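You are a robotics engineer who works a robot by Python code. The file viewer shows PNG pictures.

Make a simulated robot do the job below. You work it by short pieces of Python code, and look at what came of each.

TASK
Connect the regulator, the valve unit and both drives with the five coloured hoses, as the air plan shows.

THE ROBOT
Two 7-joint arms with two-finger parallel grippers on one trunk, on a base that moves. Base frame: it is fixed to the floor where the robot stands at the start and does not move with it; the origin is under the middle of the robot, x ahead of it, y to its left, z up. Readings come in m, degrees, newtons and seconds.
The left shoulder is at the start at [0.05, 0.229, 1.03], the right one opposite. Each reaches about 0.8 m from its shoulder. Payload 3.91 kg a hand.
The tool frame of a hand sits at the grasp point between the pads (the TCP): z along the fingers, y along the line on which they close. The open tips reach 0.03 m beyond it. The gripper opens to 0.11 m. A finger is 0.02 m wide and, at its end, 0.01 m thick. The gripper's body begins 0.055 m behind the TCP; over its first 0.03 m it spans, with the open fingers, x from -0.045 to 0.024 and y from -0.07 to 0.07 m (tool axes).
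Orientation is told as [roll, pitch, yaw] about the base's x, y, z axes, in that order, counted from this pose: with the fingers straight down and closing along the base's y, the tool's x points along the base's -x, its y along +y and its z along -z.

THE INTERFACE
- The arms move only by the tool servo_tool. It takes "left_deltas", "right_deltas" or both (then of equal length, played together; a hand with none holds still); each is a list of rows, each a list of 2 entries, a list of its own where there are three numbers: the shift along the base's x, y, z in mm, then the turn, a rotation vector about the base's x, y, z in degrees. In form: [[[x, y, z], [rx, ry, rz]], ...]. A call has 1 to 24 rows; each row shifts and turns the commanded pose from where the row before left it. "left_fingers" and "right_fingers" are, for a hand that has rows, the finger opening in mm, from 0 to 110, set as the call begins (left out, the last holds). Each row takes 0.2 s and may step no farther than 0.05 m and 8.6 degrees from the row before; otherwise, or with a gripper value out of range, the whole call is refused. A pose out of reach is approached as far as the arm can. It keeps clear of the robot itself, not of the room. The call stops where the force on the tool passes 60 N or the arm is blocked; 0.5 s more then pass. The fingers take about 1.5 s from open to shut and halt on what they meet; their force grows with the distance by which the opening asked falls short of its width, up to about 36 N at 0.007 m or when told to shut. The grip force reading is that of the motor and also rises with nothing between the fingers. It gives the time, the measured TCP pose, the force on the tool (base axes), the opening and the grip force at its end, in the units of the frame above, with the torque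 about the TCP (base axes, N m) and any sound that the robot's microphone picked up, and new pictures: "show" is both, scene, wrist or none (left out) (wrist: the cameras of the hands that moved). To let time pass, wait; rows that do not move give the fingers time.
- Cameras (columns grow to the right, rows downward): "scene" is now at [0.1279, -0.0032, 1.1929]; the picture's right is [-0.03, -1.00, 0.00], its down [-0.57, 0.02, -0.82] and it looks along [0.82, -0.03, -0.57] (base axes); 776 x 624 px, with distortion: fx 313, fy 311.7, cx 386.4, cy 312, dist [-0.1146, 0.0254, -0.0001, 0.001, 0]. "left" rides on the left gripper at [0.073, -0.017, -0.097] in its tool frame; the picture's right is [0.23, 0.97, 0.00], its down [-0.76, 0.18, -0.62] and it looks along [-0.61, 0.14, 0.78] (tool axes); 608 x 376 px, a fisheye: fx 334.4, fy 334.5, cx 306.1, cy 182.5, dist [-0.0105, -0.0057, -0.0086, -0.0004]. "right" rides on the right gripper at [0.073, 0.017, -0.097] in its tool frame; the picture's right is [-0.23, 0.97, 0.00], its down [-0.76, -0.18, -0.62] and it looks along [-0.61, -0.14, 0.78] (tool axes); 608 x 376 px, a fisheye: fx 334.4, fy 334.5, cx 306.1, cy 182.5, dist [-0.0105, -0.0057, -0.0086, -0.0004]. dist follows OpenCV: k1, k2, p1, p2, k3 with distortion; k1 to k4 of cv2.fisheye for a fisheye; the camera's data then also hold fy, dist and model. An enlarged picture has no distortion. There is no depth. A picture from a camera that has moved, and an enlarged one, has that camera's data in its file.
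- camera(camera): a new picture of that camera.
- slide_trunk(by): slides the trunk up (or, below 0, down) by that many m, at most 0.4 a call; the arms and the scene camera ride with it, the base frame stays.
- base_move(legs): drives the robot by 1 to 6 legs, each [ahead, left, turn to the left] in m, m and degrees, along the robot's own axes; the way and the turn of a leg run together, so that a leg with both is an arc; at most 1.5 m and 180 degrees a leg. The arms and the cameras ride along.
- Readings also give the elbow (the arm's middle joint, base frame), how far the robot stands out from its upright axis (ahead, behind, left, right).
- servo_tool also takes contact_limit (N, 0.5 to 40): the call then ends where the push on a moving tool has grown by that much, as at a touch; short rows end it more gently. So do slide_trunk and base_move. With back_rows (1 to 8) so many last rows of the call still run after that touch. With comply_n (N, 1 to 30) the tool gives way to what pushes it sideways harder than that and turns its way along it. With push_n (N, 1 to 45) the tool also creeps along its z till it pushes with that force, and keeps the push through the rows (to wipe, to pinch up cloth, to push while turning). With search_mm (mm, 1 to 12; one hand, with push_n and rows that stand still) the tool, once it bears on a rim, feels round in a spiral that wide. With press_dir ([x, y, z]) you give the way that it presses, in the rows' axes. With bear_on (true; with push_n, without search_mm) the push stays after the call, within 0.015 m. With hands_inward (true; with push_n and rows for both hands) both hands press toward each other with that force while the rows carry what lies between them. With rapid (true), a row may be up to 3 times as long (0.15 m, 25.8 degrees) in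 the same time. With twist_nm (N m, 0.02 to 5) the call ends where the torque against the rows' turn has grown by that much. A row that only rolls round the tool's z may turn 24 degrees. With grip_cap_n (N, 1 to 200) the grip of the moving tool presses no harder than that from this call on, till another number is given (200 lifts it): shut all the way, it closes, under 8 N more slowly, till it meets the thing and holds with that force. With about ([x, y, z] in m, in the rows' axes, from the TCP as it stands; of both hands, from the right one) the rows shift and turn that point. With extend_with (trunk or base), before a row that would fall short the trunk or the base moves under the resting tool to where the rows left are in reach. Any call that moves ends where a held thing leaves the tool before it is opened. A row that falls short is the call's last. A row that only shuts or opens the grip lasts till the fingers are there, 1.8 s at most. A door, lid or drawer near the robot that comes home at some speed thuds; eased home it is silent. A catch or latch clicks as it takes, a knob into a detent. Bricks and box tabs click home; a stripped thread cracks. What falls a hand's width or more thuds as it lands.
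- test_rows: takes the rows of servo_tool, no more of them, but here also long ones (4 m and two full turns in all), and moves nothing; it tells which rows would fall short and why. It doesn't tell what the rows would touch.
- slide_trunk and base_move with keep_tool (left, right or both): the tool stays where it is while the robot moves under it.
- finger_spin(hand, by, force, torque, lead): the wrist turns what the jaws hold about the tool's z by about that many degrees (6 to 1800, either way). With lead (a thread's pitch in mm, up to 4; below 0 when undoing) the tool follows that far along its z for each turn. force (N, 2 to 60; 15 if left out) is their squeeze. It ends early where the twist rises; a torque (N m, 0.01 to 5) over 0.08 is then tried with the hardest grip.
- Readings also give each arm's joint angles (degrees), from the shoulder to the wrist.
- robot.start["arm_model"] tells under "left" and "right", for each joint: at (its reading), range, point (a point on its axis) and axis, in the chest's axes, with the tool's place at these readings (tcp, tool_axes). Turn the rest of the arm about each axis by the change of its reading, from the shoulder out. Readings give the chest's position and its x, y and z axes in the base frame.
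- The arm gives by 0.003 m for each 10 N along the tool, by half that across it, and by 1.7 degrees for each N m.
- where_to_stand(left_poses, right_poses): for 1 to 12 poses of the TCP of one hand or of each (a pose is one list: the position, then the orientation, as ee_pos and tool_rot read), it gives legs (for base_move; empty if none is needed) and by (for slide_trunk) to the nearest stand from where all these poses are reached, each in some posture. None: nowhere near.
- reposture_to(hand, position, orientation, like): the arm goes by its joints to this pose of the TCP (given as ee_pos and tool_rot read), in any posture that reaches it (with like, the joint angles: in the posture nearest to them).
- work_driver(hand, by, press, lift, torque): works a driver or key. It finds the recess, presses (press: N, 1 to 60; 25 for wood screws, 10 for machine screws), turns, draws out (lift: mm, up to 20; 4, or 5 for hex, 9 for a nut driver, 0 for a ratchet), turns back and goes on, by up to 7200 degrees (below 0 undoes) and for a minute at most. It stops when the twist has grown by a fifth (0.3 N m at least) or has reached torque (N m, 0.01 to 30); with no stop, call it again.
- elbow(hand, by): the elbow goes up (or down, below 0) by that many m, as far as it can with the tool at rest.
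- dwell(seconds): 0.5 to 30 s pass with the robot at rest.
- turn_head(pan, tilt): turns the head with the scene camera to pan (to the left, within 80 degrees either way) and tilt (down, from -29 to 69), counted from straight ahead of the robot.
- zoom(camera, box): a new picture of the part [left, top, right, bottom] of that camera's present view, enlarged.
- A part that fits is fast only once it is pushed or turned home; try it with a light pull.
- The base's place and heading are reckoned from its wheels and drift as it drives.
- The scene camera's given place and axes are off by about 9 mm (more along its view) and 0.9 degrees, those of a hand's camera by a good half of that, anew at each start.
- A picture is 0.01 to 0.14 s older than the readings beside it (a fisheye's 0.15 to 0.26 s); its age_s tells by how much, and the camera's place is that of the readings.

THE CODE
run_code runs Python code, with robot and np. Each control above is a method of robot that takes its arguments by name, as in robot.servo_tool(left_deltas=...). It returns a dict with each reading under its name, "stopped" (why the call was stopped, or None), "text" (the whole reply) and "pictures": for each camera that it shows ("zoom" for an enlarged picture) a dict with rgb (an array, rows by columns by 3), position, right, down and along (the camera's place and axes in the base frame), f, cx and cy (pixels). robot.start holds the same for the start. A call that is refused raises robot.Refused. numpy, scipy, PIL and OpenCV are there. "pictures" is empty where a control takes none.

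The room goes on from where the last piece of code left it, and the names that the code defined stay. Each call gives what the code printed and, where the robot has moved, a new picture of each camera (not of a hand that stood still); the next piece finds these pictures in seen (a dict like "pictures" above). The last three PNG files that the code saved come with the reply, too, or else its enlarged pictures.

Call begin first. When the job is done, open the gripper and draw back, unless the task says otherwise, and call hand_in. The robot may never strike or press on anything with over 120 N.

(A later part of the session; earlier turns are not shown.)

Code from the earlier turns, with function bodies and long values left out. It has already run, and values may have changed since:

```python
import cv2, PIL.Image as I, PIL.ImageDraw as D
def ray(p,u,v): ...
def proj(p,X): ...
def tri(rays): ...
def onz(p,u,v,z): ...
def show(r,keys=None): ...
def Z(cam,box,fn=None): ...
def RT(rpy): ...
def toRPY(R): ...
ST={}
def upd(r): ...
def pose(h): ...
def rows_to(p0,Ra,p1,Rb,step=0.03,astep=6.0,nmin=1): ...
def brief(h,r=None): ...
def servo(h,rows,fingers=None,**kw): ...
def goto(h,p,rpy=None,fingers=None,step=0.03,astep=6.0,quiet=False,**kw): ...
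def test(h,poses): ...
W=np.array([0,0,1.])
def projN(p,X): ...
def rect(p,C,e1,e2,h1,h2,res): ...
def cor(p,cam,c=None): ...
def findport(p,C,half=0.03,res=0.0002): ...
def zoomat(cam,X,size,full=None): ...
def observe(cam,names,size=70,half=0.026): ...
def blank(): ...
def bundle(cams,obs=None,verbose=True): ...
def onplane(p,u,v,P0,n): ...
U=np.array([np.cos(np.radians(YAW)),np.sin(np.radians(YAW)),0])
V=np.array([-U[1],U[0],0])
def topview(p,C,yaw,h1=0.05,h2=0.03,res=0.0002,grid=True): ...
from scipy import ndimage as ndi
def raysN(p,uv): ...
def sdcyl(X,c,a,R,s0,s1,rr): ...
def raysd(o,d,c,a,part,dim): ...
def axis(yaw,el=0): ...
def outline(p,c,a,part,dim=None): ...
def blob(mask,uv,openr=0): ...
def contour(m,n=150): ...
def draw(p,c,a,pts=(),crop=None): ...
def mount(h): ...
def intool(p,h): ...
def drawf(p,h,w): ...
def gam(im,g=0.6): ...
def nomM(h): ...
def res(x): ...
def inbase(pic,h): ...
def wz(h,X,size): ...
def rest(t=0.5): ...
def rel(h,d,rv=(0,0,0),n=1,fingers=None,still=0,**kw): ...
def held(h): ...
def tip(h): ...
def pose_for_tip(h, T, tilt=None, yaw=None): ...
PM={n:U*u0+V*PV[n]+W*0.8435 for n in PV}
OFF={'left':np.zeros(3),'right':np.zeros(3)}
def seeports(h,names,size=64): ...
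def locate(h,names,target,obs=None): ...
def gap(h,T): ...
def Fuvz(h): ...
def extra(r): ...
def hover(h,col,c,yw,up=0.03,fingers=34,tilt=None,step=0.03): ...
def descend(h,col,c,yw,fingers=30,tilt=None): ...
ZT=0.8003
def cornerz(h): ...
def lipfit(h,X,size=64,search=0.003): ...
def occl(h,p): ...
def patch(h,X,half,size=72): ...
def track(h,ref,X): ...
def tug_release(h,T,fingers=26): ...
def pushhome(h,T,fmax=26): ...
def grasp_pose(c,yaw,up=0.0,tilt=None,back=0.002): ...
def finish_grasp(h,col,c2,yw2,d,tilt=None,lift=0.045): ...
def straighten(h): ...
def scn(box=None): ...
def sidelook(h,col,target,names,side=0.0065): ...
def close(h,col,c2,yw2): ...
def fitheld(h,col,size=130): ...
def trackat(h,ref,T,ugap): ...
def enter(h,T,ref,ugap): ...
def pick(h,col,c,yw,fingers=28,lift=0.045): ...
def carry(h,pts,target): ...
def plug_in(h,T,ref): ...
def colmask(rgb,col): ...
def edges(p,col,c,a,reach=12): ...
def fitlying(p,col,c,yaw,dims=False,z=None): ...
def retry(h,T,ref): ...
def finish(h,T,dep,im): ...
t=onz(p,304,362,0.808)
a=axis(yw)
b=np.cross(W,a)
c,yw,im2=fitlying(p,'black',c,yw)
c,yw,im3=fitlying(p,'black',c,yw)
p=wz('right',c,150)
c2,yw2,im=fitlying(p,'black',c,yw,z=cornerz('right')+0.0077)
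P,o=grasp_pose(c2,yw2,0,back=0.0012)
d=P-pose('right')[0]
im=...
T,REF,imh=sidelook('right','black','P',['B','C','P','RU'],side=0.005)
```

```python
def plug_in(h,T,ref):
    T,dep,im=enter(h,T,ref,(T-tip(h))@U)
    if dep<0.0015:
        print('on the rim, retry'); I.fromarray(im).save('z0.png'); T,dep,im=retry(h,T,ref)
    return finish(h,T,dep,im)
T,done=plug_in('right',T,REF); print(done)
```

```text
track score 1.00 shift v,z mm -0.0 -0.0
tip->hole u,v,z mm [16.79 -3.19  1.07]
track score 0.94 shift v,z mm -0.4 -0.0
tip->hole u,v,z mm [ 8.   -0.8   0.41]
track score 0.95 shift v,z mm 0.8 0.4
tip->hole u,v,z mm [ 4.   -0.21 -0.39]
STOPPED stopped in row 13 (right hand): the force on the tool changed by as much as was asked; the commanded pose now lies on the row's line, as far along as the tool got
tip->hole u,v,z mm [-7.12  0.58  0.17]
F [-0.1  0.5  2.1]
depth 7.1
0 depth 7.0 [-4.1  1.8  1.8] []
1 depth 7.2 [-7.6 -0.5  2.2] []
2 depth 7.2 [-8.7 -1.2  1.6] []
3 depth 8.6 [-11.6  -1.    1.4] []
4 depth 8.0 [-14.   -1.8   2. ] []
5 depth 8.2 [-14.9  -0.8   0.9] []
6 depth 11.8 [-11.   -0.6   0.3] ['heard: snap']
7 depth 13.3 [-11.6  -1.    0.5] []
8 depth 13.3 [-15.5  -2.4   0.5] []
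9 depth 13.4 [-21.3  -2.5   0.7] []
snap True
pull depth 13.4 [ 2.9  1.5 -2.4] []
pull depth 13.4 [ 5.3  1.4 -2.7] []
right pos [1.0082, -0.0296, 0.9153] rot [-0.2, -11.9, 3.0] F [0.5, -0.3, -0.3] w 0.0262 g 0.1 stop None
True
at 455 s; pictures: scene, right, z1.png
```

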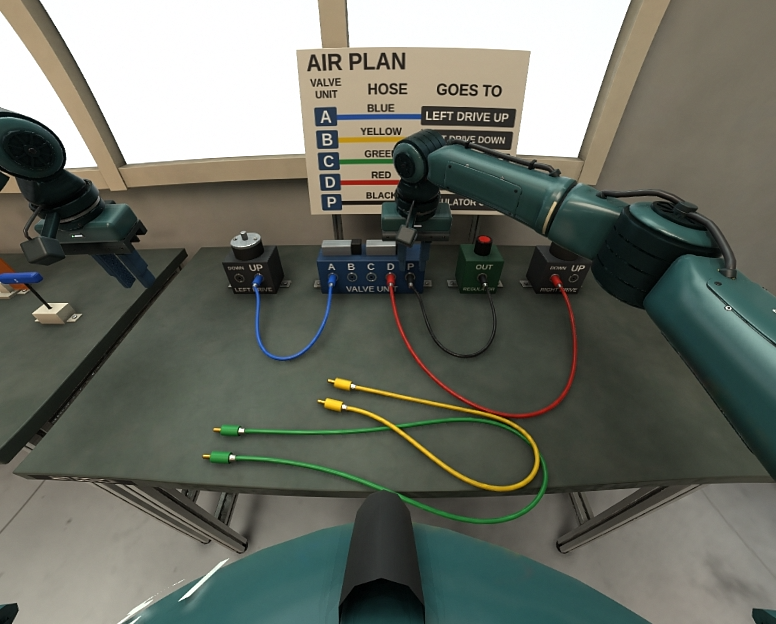

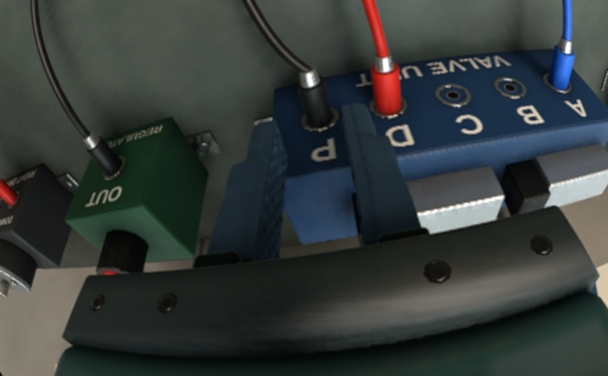

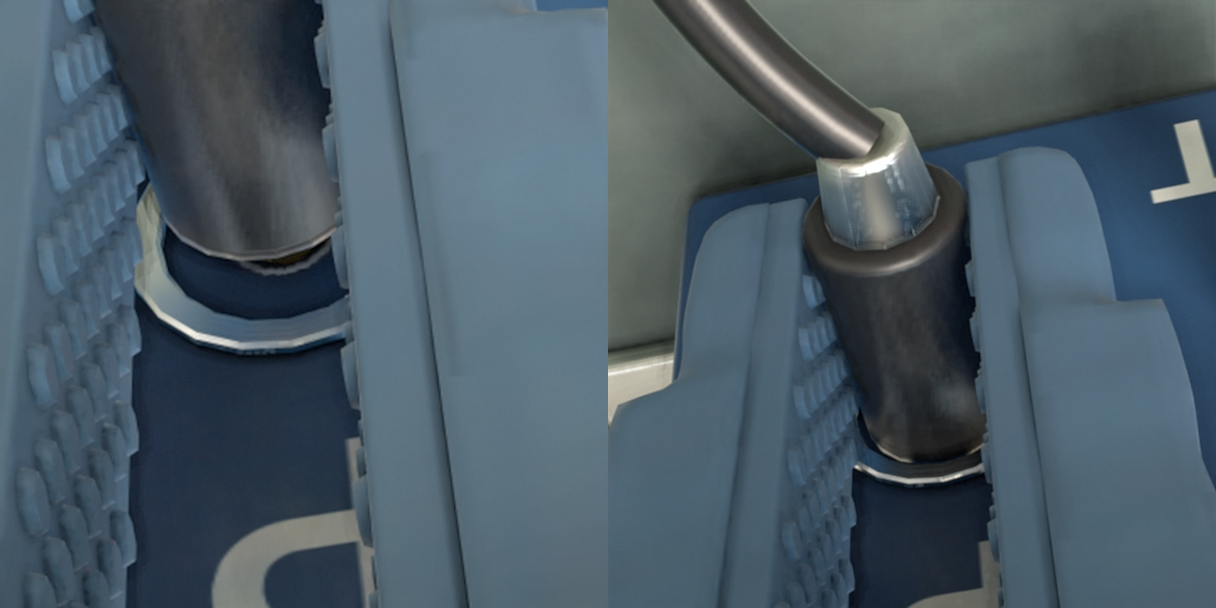

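```python
_edges1=edges
def edges(p,col,c,a):
    if col!='yellow': return _edges1(p,col,c,a)
    mk=colmask(p['rgb'],'gold'); d=np.linalg.norm(c-p['position']); r=int(0.0047/d*p['f'])
    mb=blob(colmask(p['rgb'],'yellow'),projN(p,c)[0],r)
    mb=ndi.binary_dilation(mb,iterations=max(2,r//5))&ndi.binary_fill_holes(colmask(p['rgb'],'yellow'))
    cb=contour(mb)
    pt,_=onz(p,*cb.mean(0),c[2]),0; c2=np.array([pt[0],pt[1],c[2]])
    mp=blob(mk&~ndi.binary_dilation(mb,iterations=2),projN(p,c2+a*0.024)[0],4); cp=contour(mp,80)
    db=ndi.distance_transform_edt(~mb); cp=cp[db[cp[:,1].astype(int),cp[:,0].astype(int)]>6]
    return cb,cp
goto('right',[0.88,0.0,0.95],[0,-12,45],quiet=True)
c,yw,im1=hover('right','yellow',np.array([0.797,0.076,0.808]),77,fingers=38)
I.fromarray(im1).save('z1.png')
```

```text
plug [0.7953 0.0747 0.8078] yaw 77.8 med 0.12
at 459 s; pictures: scene, right, z1.png
```

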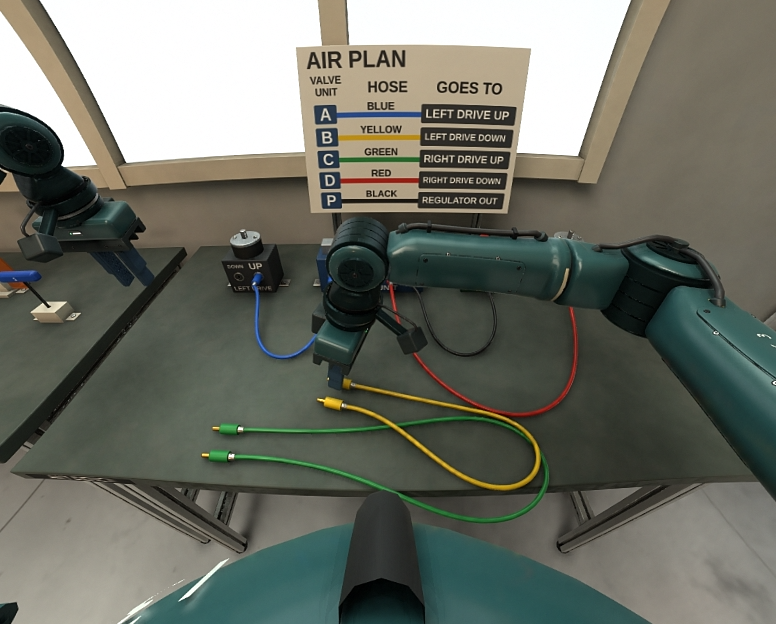

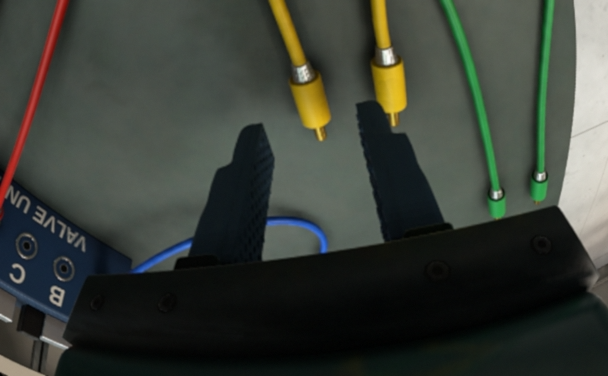

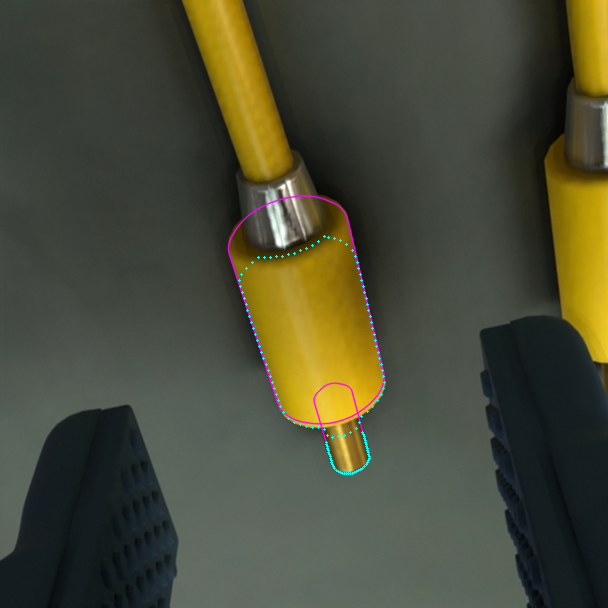

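```python
c2,yw2,im2,d=descend('right','yellow',c,yw,fingers=28)
if abs(cornerz('right')-ZT)<0.003 and np.linalg.norm(d[:2])<0.005:
    im=finish_grasp('right','yellow',c2,yw2,d); I.fromarray(im).save('z0.png')
    carry('right',[([0.86,0.075,0.90],45),([0.92,0.083,0.89],10)],'B')
    T,REF,imh=sidelook('right','yellow','B',['B','C','LD'],side=0.005)
    I.fromarray(np.hstack([imh,cv2.resize(gam(REF[2],0.7),(608,608))])).save('z1.png')
else: print('check',cornerz('right')); I.fromarray(im2).save('z1.png')
```

```text
STOPPED stopped in row 9 (right hand): the force on the tool changed by as much as was asked; the commanded pose now lies on the row's line, as far along as the tool got
right pos [0.7937, 0.0681, 0.8312] rot [-0.2, -12.2, 78.2] F [-0.5, -0.4, 0.5] w 0.0283 g 0.2 stop None
plug [0.7937 0.0736 0.8078] yaw 77.8 med 0.19
diff mm [-1.5 -1.4  0.5] dyaw -0.4
plug [0.7929 0.0725 0.8102] yaw 77.6 med 0.17
right pos [0.7914, 0.0668, 0.834] rot [-0.3, -12.1, 77.7] F [-0.3, 0.0, 0.7] w 0.0136 g 36.4 stop None
HELD [-0.7189 -0.2416 24.4242]
right pos [0.7904, 0.058, 0.876] rot [-0.4, -12.1, 77.7] F [-0.2, 0.5, -0.5] w 0.0136 g 36.3 stop None
held mm [-0.82  0.16 24.43] tilt 12.3 tip moved since grasp [-0.09  0.43  0.1 ]
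held mm [-0.89  0.32 24.55] tilt 12.4 tip moved since grasp [-0.15  0.6   0.26]
ports {'B': (np.float64(0.0), np.float64(3.89))} off [-0.   1.   0.5] rot [0. 0. 0.]
tip->hole u,v,z mm [17.11 -5.34 -1.19]
at 479 s; pictures: scene, right, z0.png, z1.png
```

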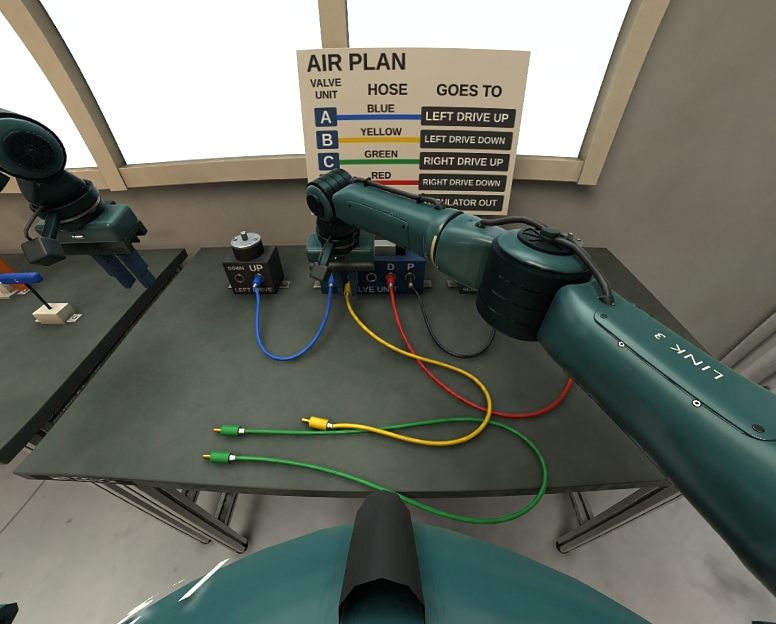

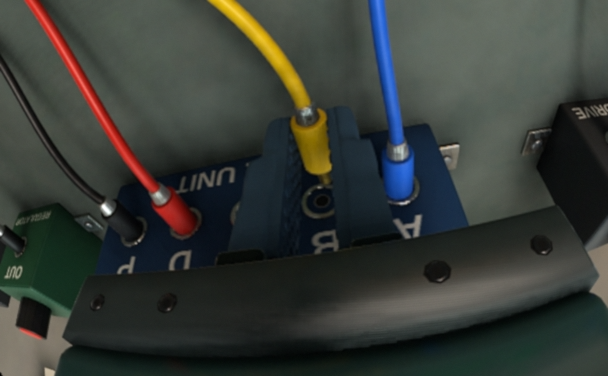

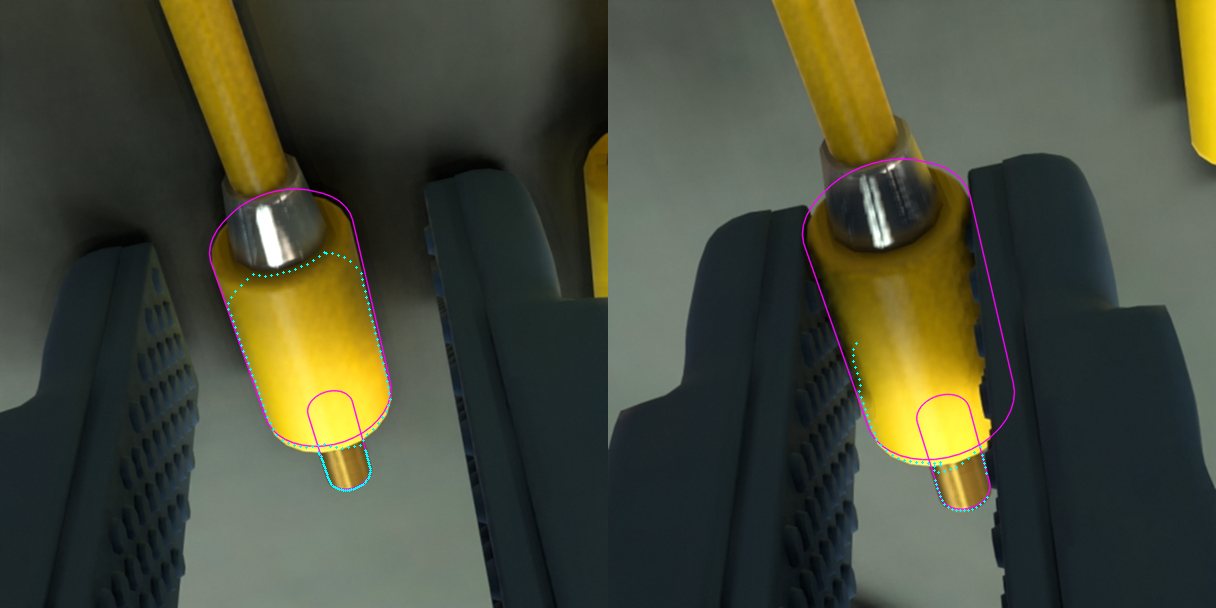

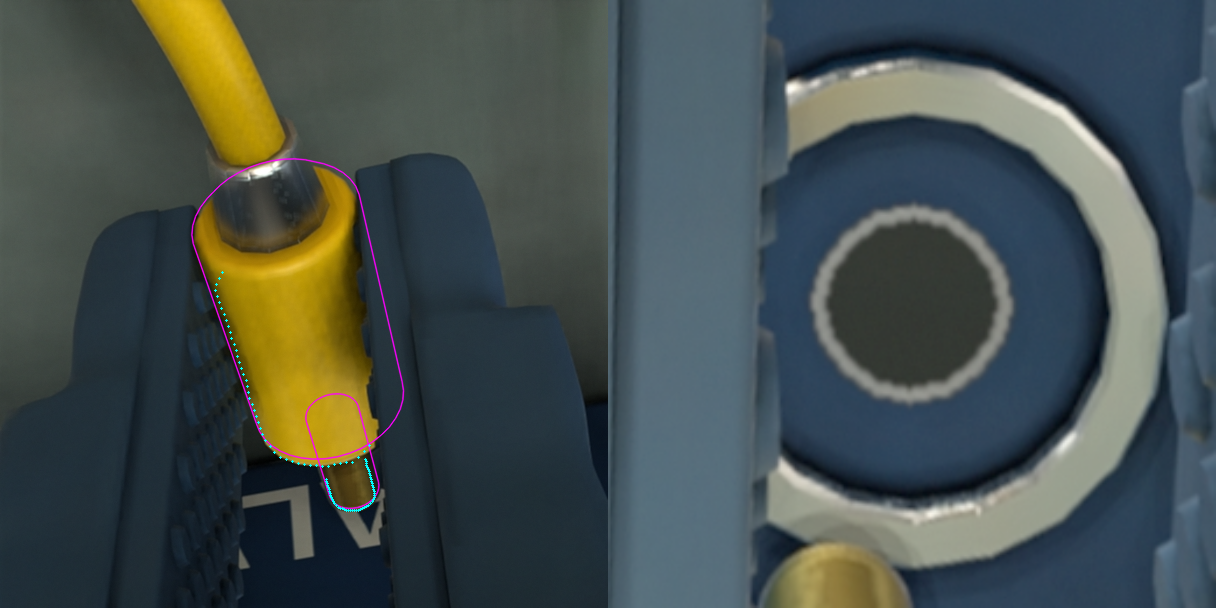

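```python
def depthfix(h,T):
    rs=[]
    for sz in(60,64,70):
        z=wz(h,T,sz); P,sc,rad,rms,im=findport(z,T,0.016)
        if rms<0.00012: rs.append(rad)
    if not rs: print('no lip'); return T
    k=0.003835/np.mean(rs); o=z['position']; Tn=o+(P-o)*k; print('lip',np.round(np.array(rs)*1000,3),'shift u,z',round((Tn-T)@U*1000,2),round((Tn-T)[2]*1000,2))
    return Tn
T=depthfix('right',T); REF=patch('right',T,0.013)
T,done=plug_in('right',T,REF); print(done)
```

```text
lip [3.875 3.876 3.876] shift u,z -1.46 1.07
track score 1.00 shift v,z mm -0.0 -0.0
tip->hole u,v,z mm [15.65 -5.13 -0.12]
track score 0.92 shift v,z mm 0.8 -0.5
tip->hole u,v,z mm [ 8.   -0.56 -1.02]
track score 0.91 shift v,z mm -0.2 -0.3
tip->hole u,v,z mm [ 4.   -0.34  0.78]
STOPPED stopped in row 7 (right hand): the force on the tool changed by as much as was asked; the commanded pose now lies on the row's line, as far along as the tool got
tip->hole u,v,z mm [ 1.83 -0.81 -0.37]
F [-2.3 -0.3 -0.3]
on the rim, retry
track score 0.91 shift v,z mm 0.8 1.8
tip->hole u,v,z mm [ 0.2  -0.01  1.43]
track score 0.91 shift v,z mm -1.0 -1.3
tip->hole u,v,z mm [ 1.8   0.18 -0.33]
STOPPED stopped in row 7 (right hand): the force on the tool changed by as much as was asked; the commanded pose now lies on the row's line, as far along as the tool got
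tip->hole u,v,z mm [-1.55 -0.86 -1.66]
F [-1.7 -0.7  1.9]
depth 1.6
False
at 488 s; pictures: scene, right, z0.png, z1.png
```

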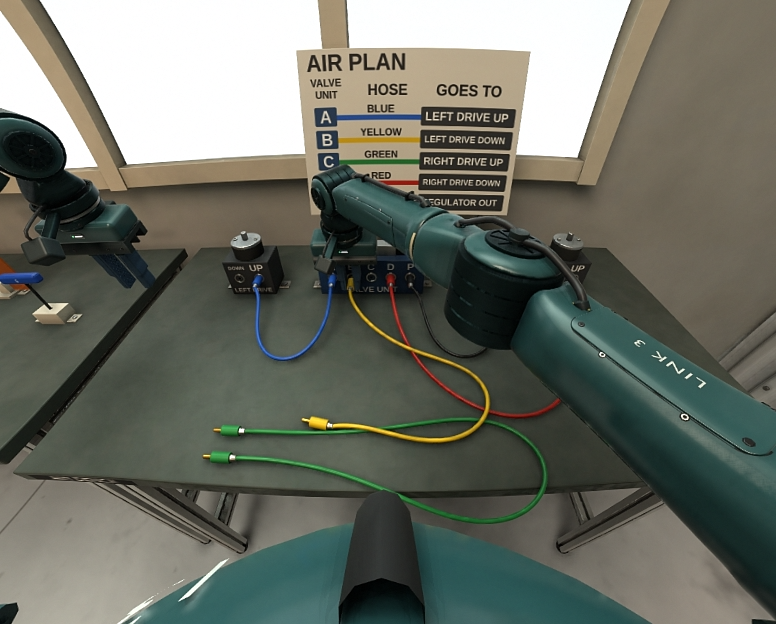

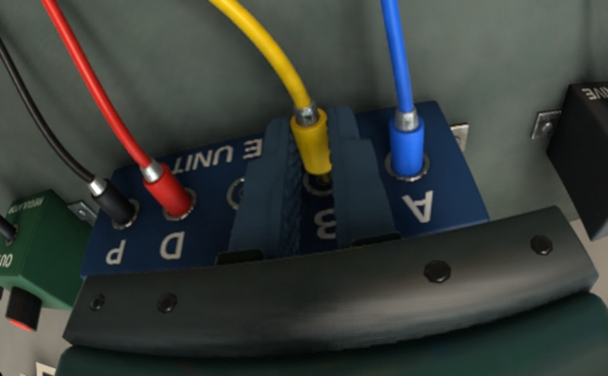

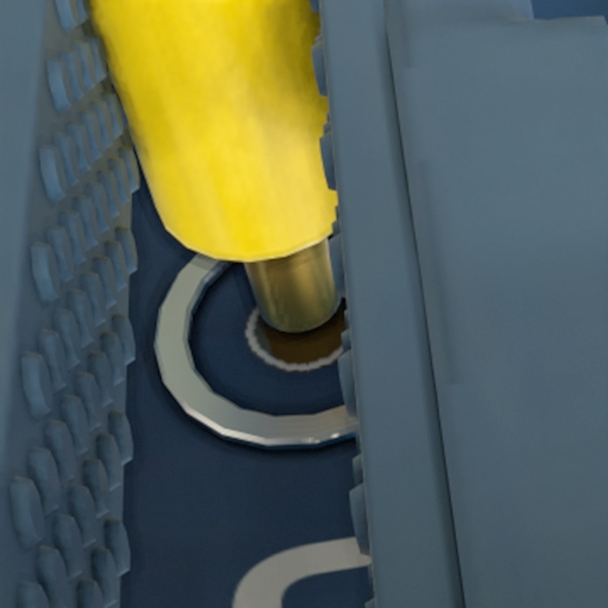

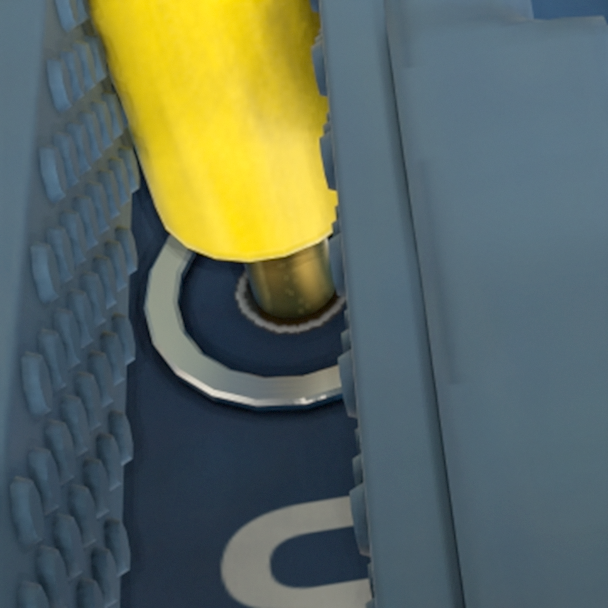

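```python
rel('right',W*0.0005-V*0.0003,still=3); print(Fuvz('right'))
T,done=finish('right',T,0.004,gam(wz('right',tip('right'),60)['rgb'],0.7)); print(done)
if done:
    goto('right',[0.90,-0.10,0.97],[0,-12,4],quiet=True); goto('right',[0.85,-0.33,0.98],[0,-12,4],quiet=True); rest()
    zs=Z('scene',[195,380,375,480],'z2.png')
```

```text
[-0.4801  1.2101  2.36  ]
depth 4.0
0 depth 2.0 [-1.7  2.4  0.9] []
1 depth 3.2 [-2.7  0.9  0.4] []
2 depth 3.7 [-4.3  0.2  1.7] []
3 depth 4.1 [-4.8  1.4  0.2] []
4 depth 4.1 [-4.7  1.1  0.3] []
5 depth 4.1 [-5.1  1.1  0.2] []
6 depth 4.2 [-5.5  1.3  0.6] []
7 depth 4.5 [-3.6  2.  -0.9] []
8 depth 6.6 [-2.3  3.4 -1.9] []
9 depth 6.6 [-1.8  3.8 -2. ] []
10 depth 7.0 [-4.1  3.6  0.3] []
11 depth 7.0 [-3.3  3.1  0.1] []
12 depth 7.1 [-3.6  3.2  0.8] []
13 depth 7.1 [-3.6  3.7 -1.3] []
14 depth 8.0 [-5.5  2.7 -1.4] []
15 depth 8.0 [-5.9  2.6 -1.2] []
16 depth 8.1 [-5.9  3.5  0.2] []
17 depth 8.4 [-6.1  4.1  0.2] []
18 depth 8.4 [-5.7  4.1  0.7] []
19 depth 8.4 [-6.2  3.9  0.3] []
20 depth 6.5 [-6.8  3.2 -1.1] []
21 depth 6.5 [-6.9  3.6 -1. ] []
22 depth 6.7 [-8.9  1.4  0.2] []
23 depth 6.8 [-9.4  1.4  0.5] []
snap False
False
at 514 s; pictures: scene, right, z1.png
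```

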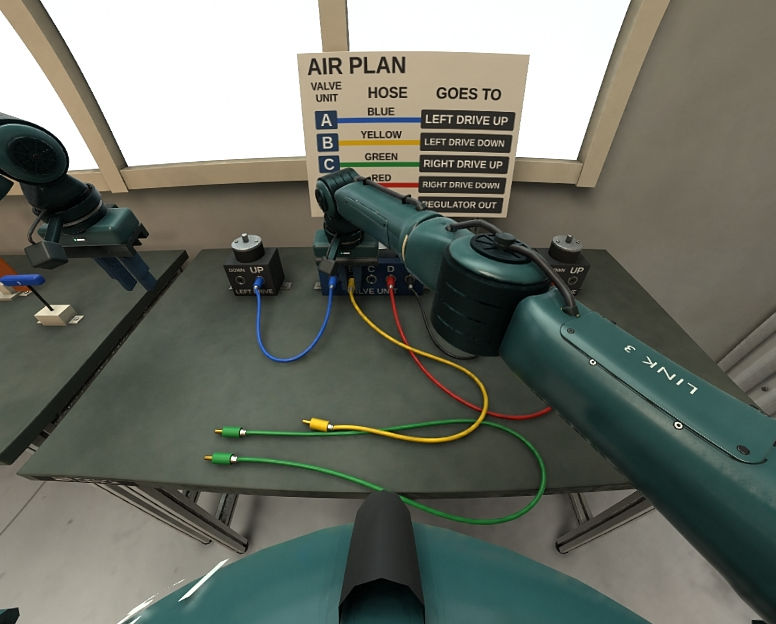

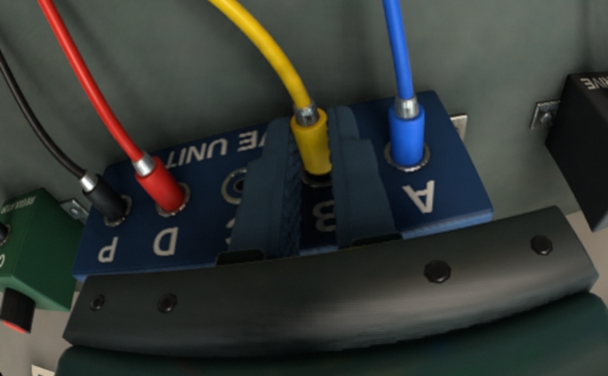

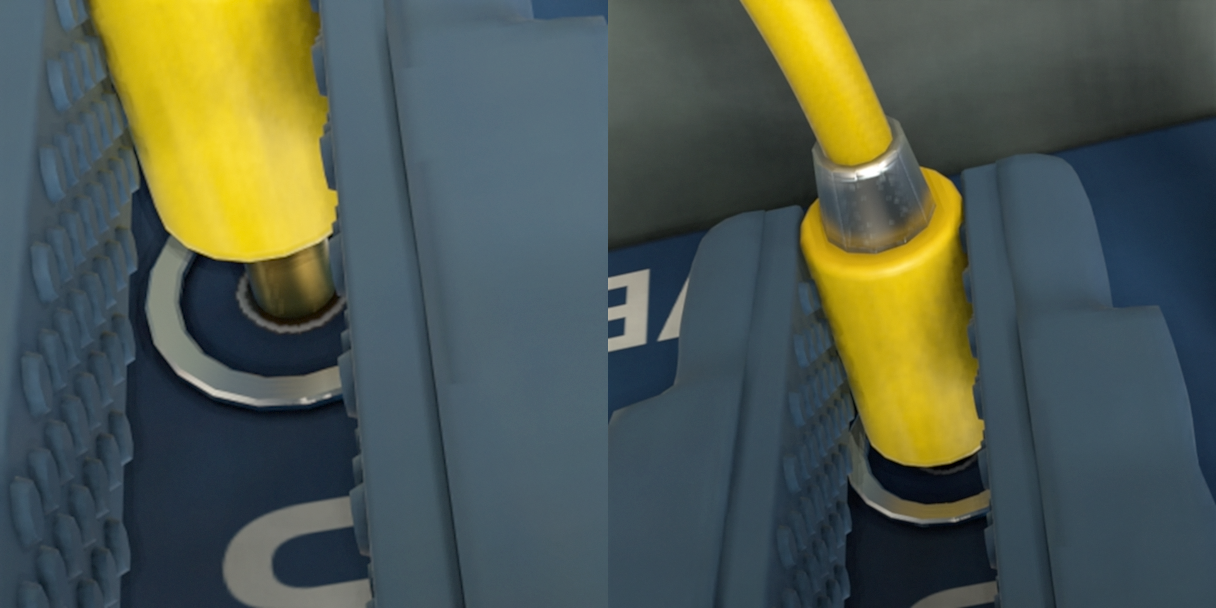

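```python
print(ST['text'])
print(robot.test_rows(right_deltas=[[list(map(float,U*5)),[0,0,0]]]*4)['text'])
```

```text
time_s: 513.7
left_ee_pos: [0.8514, 0.4005, 0.9794]
left_tool_rot: [0.3, -12.1, 3.7]
left_contact_force: [0.3, 0.2, -0.1]
left_mean force: [0.11, 0.0, 0.08]
left_ft_torque: [0.01, 0.02, -0.02]
left_gripper_width: 0.0256
left_grip_force: 0.0
left_joint angles: [93.6, 67.0, -78.5, 94.8, 86.8, -94.2, 27.1]
left_elbow: [0.5395, 0.4991, 1.0843]
right_ee_pos: [1.0064, 0.0899, 0.8686]
right_tool_rot: [1.1, -12.9, 3.3]
right_contact_force: [-9.1, 1.3, 0.3]
right_mean force: [-9.44, 0.84, 0.52]
right_ft_torque: [0.03, 0.18, 0.04]
right_gripper_width: 0.0136
right_grip_force: 36.2
right_joint angles: [87.2, -23.7, -84.0, 10.3, 75.8, -77.5, 35.3]
right_elbow: [0.7172, -0.084, 1.0645]
right joints allow a turn about the tool's z of: [130.0, -210.0]
trunk travel left (down, up): [-0.294, 0.209]
robot x, y, heading: [0.3868, -0.0189, 3.7]
stands out: [0.658, 0.295, 0.569, 0.296]
chest position: [0.385, -0.0207, 1.0747]
chest axes: [[0.9976, 0.0686, 0.0009], [-0.0686, 0.9976, -0.0002], [-0.0009, 0.0001, 1.0]]
head pan, tilt: [0.0, 42.1]
right hand would fall short: row 1, 2, 3, 4 (row 1: joint 2 at its end (1 is at the shoulder); short by 0.005 m and 0.0 degrees; no clear posture reaches the last pose from here; it does with the base 0.1 m ahead and 0.0 to the left; it does with the tool turned by [22.0, -20.0, 5.0] degrees about the base axes; with extend_with the robot looks for a place from which the rows are in reach)
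at 514 s; pictures: scene
```

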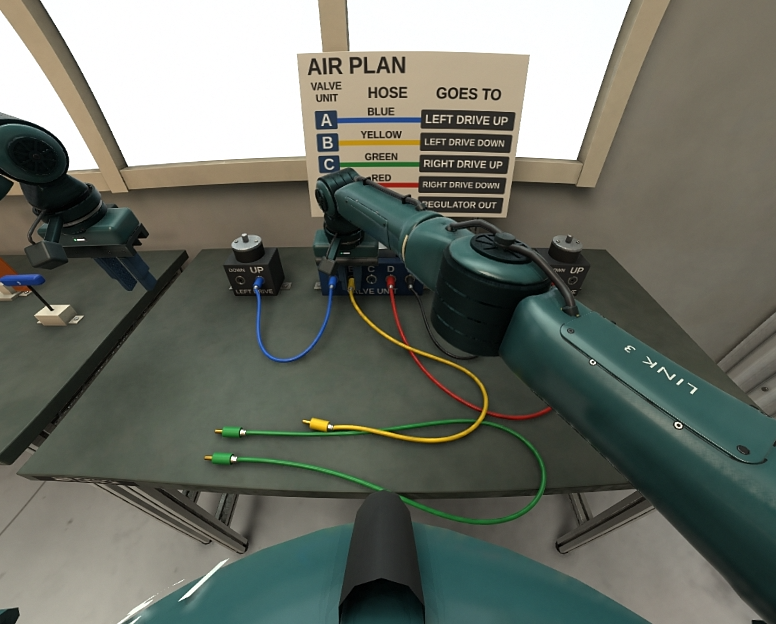

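```python
for i in range(14):
    r=rel('right',-U*0.003,still=3); F=Fuvz('right'); dep=(tip('right')-T)@U; print(i,'depth %.1f'%(dep*1000),F.round(1),ST['right_tool_rot'],ST['right_joint angles'][3])
    if dep<-0.006 or np.linalg.norm(F)>14: break
if dep<-0.004:
    rel('right',-U*0.04,n=4); rest(); brief('right')
blank()
```

```text
0 depth 6.8 [-1.3  4.4 -0.3] [1.2, -13.7, 3.5] 19.5
1 depth 6.4 [ 4.4  6.7 -2.1] [1.3, -13.9, 3.4] 23.5
2 depth 2.4 [ 0.5  5.7 -1.8] [1.4, -13.7, 3.4] 27.1
3 depth -1.0 [-0.9  0.  -0.2] [1.0, -13.7, 3.1] 29.5
4 depth -4.7 [-0.1 -0.2 -0.1] [1.0, -13.7, 3.0] 32.2
5 depth -6.5 [-0.2 -0.1 -0.4] [0.9, -13.7, 3.0] 34.0
right pos [0.9537, 0.0834, 0.8707] rot [0.9, -13.7, 3.0] F [-0.7, 0.4, 0.0] w 0.0136 g 36.0 stop None
at 521 s; pictures: scene, right, b.png
```

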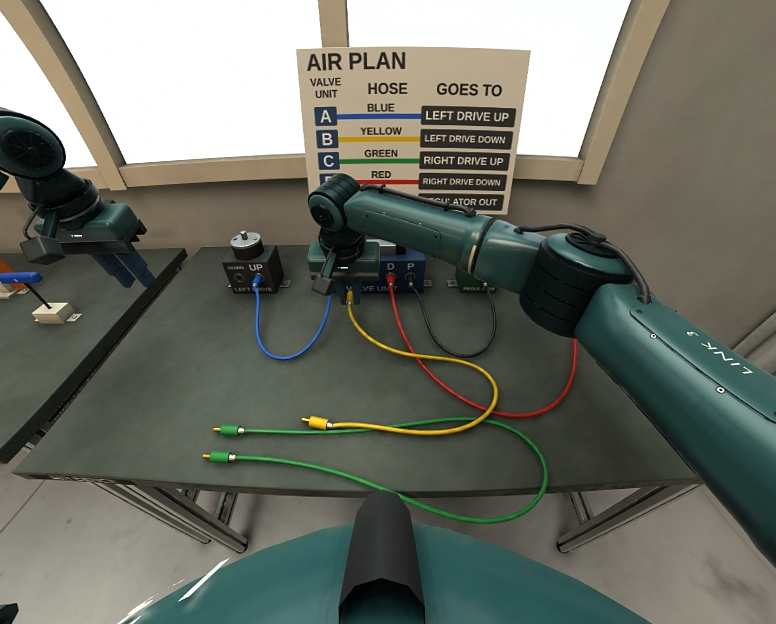

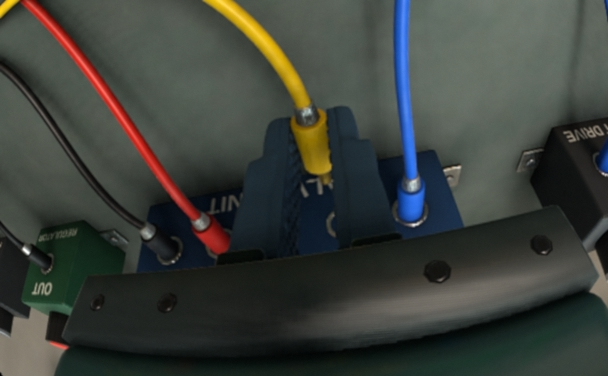

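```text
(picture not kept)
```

```python
rel('right',W*0.02,n=2)
r=upd(robot.base_move(legs=[[0,0.10,0]],keep_tool='right')); print(r['stopped'],r['robot x, y, heading'],extra(r)); rest(1.0); brief('right')
OFF['right']=np.array([0,0.0015,0.001])
P,o=pose_for_tip('right',PM['B']+OFF['right']-U*0.035+V*0.003); goto('right',P,o,step=0.01); rest()
T,REF,imh=sidelook('right','yellow','B',['B','C','LD'],side=0.005)
T=depthfix('right',T); REF=patch('right',T,0.013)
print(robot.test_rows(right_deltas=[[list(map(float,U*15)),[0,0,0]]]*3)['text'],ST['right_joint angles'])
I.fromarray(np.hstack([imh,cv2.resize(gam(REF[2],0.7),(608,608))])).save('z1.png')
```

```text
None [0.3765, 0.0819, 3.9] []
right pos [0.9536, 0.0847, 0.8896] rot [1.0, -13.7, 3.1] F [0.1, -0.2, 0.4] w 0.0136 g 36.0 stop None
right pos [0.9672, 0.091, 0.869] rot [0.1, -12.4, 3.2] F [0.0, 0.5, 0.0] w 0.0136 g 36.2 stop None
   err mm 1.3 deg 0.2 q [82.8, 9.8, -81.8, 65.3, 70.4, -86.1, 55.4] elbow [0.7542, -0.1573, 1.0384]
held mm [-0.91  0.25 24.56] tilt 12.4 tip moved since grasp [-0.16  0.52  0.29]
ports {'B': (np.float64(0.0), np.float64(3.83))} off [0.1 1.  1.3] rot [0. 0. 0.]
tip->hole u,v,z mm [16.43 -5.14  0.5 ]
lip [3.839 3.839 3.839] shift u,z -0.15 0.11
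every row is in reach [83.2, 6.6, -81.6, 58.0, 70.3, -85.2, 51.4]
at 529 s; pictures: scene, right, left, z1.png
```

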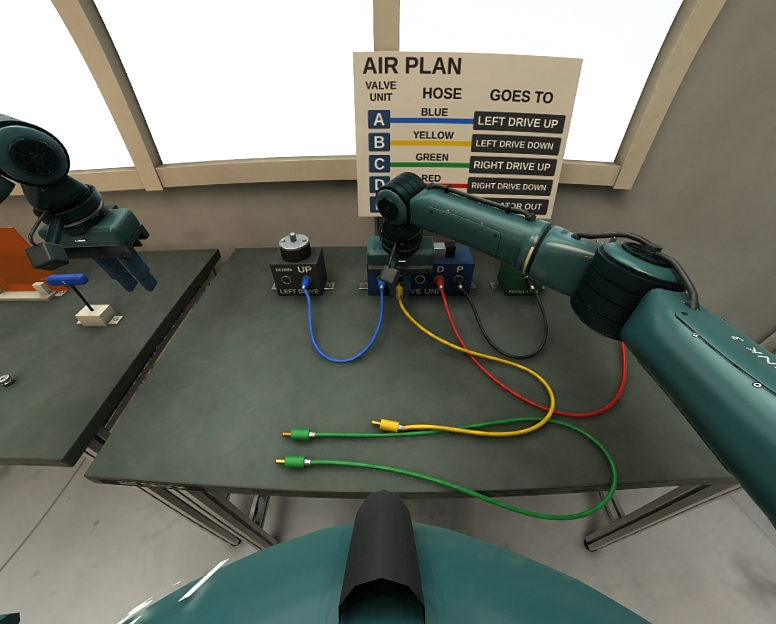

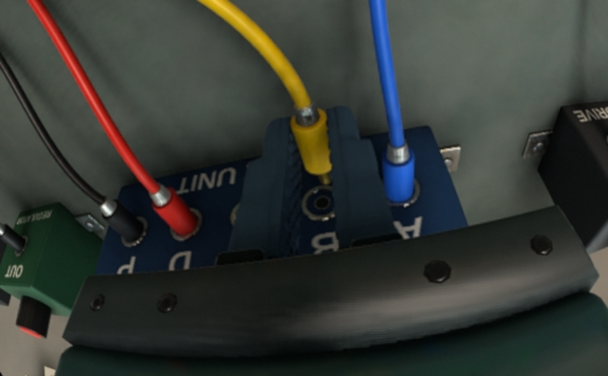

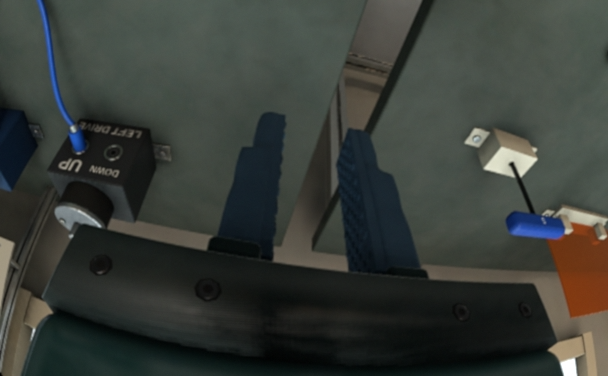

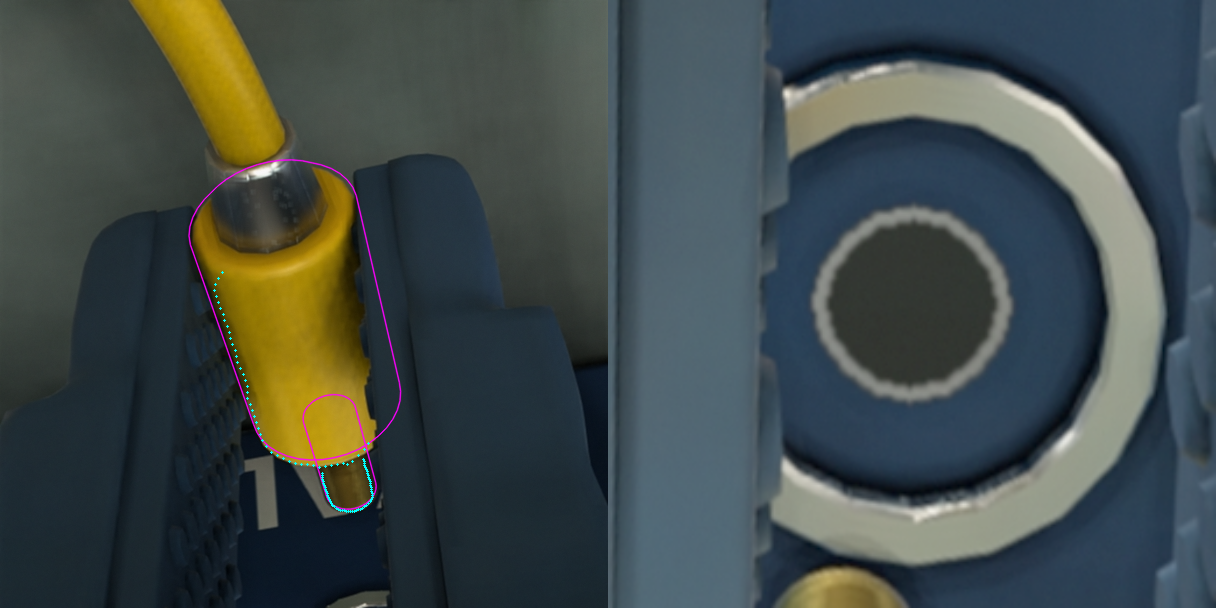

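```python
ZB=0.0007
def enter(h,T,ref,ugap):
    for stop in (0.008,0.004):
        if ugap<=stop: continue
        T,s,im=trackat(h,ref,T,ugap); g=gap(h,T); g[2]+=ZB
        rel(h,U*(ugap-stop)+V*g[1]+W*g[2],n=2,still=2); rest(); ugap=stop
    T,s,im=trackat(h,ref,T,ugap); g=gap(h,T); g[2]+=ZB
    if np.hypot(g[1],g[2])>0.0005: rel(h,V*g[1]+W*g[2],still=2)
    n=int(ugap*1000+9); r=rel(h,U*n/1000,n=n,contact_limit=7); rest()
    g=gap(h,T); print('F',Fuvz(h).round(1))
    z=wz(h,tip(h),60)
    return T,-g[0],gam(z['rgb'],0.7)
T,done=plug_in('right',T,REF); print(done)
if done:
    goto('right',[0.90,-0.05,0.97],[0,-12,4],quiet=True); goto('right',[0.85,-0.25,0.98],[0,-12,4],quiet=True); rest()
    zs=Z('scene',[330,385,450,470],'z2.png')
```

```text
track score 1.00 shift v,z mm -0.0 -0.0
tip->hole u,v,z mm [16.28 -5.11  0.61]
track score 0.93 shift v,z mm -0.2 -0.4
tip->hole u,v,z mm [ 8.   -0.44 -0.49]
track score 0.93 shift v,z mm -0.4 0.4
tip->hole u,v,z mm [ 4.   -0.38  0.11]
STOPPED stopped in row 13 (right hand): the force on the tool changed by as much as was asked; the commanded pose now lies on the row's line, as far along as the tool got
tip->hole u,v,z mm [-7.13 -2.23 -1.59]
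F [-0.2  0.6 -0.6]
depth 7.1
0 depth 7.1 [-4.7 -0.9  0.6] []
1 depth 7.1 [-7.5 -1.3  0.6] []
2 depth 7.5 [-8.8 -2.   0.5] []
3 depth 7.6 [-11.1  -2.5   1.1] []
4 depth 8.1 [-13.6  -2.3   1. ] []
5 depth 12.0 [-12.7  -1.4   0.2] ['heard: snap']
6 depth 12.0 [-11.1  -2.2   0.1] []
7 depth 11.3 [-11.9  -1.4   0.8] []
8 depth 11.4 [-15.4  -2.1   0.4] []
snap True
pull depth 11.3 [-1.6  2.  -0.6] []
pull depth 11.3 [ 0.1  2.1 -0.2] []
pull depth 11.3 [ 3.2  2.9 -0.1] []
pull depth 11.2 [ 8.4  4.3 -0.8] []
right pos [0.9994, 0.089, 0.9156] rot [-0.2, -12.7, 3.7] F [0.3, 0.8, -0.5] w 0.0253 g 0.1 stop None
True
at 557 s; pictures: scene, right, z1.png, z2.png
```

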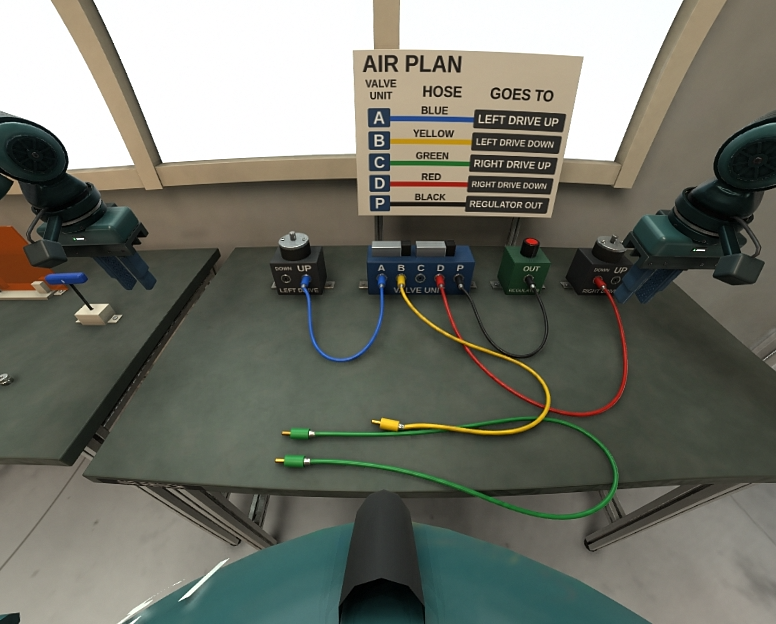

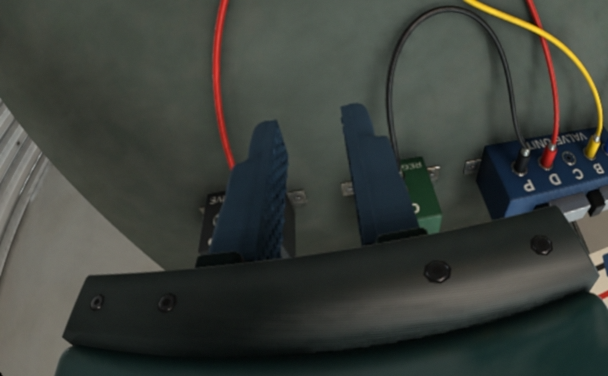

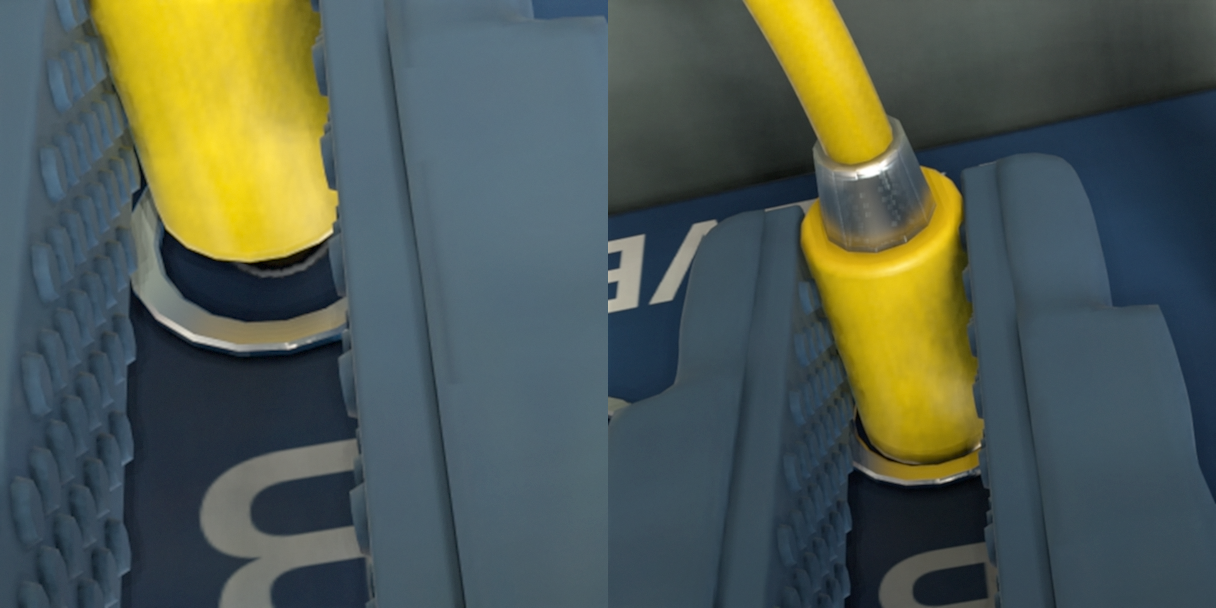

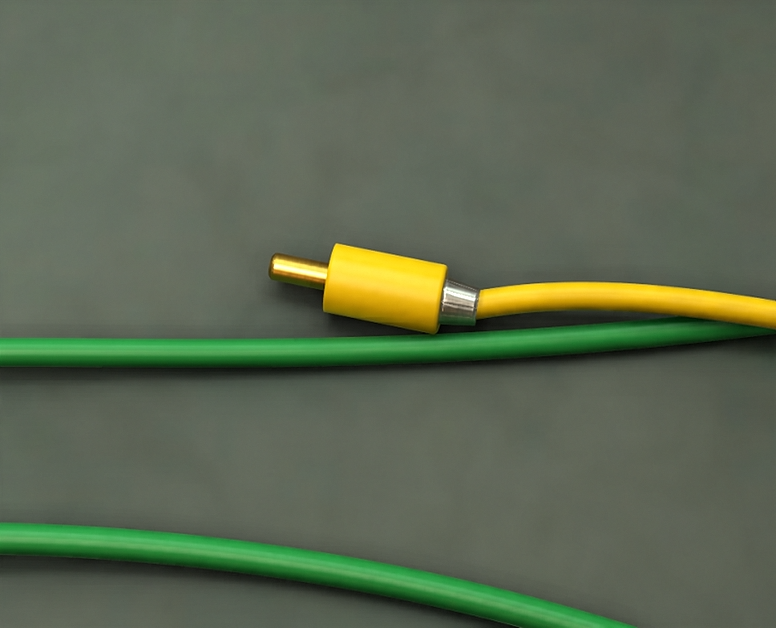

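```python
sc=robot.camera(camera='scene')['pictures']['scene']
c=onz(sc,389,425,0.808); print(c)
test('left',[([0.76,0.2,0.95],[0,-5,50]),([0.725,0.095,0.87],[0,-12,83]),([0.725,0.095,0.832],[0,-12,83])])
goto('left',[0.77,0.22,0.95],[0,-8,50],fingers=44,quiet=True)
c,yw,im1=hover('left','yellow',c+[0.002,-0.004,0],83,up=0.035,fingers=44); print(ST['left_joint angles'],ST['left_elbow'])
I.fromarray(im1).save('z1.png')
```

```text
[0.7196 0.0997 0.808 ]
7 every row is in reach
plug [0.7239 0.099  0.8078] yaw 81.5 med 0.09
[118.5, -2.0, -119.6, 105.6, 112.4, -67.8, 171.9] [0.6929, 0.3026, 1.2161]
at 562 s; pictures: scene, left, z1.png
```

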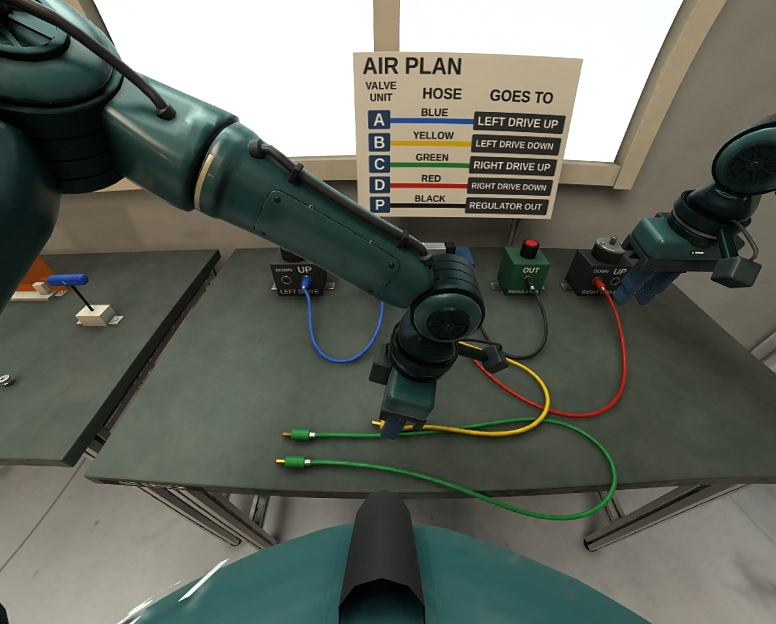

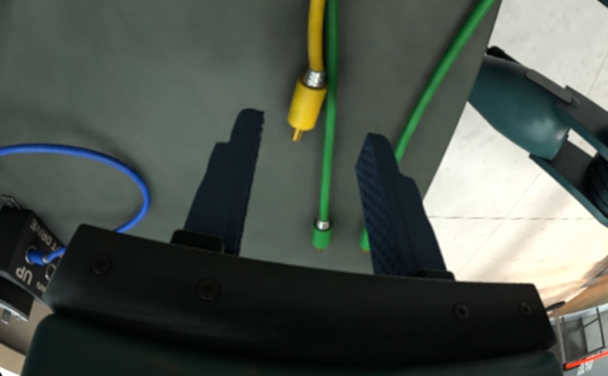

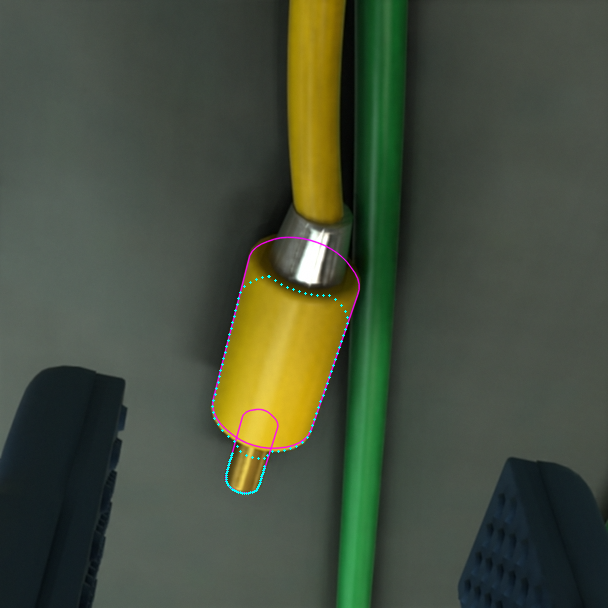

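```python
a=axis(yw); b=np.cross(W,a)
P=c+a*0.002; P[2]=ZT+0.03+0.0098
goto('left',P+[0,0,0.015],[0,0,yw-2],step=0.01,quiet=True); goto('left',P,[0,0,yw-2],step=0.004,contact_limit=3)
rel('left',-b*0.038,n=16,contact_limit=4); brief('left')
rel('left',b*0.008,n=2); rel('left',W*0.025,n=3); rest()
cg=c-b*0.022
p=wz('left',cg,190); I.fromarray(p['rgb']).save('z1.png')
```

```text
left pos [0.7248, 0.1015, 0.8409] rot [0.0, 0.1, 79.6] F [1.0, 0.3, 0.6] w 0.0434 g 0.0 stop None
   err mm 1.2 deg 0.1 q [114.2, 7.1, -122.0, 111.0, 105.5, -56.0, 167.9] elbow [0.6987, 0.3543, 1.1951]
left pos [0.7617, 0.0952, 0.8411] rot [0.0, 0.2, 79.6] F [0.2, -0.1, 0.2] w 0.0434 g 0.0 stop None
at 571 s; pictures: scene, left, z1.png
```

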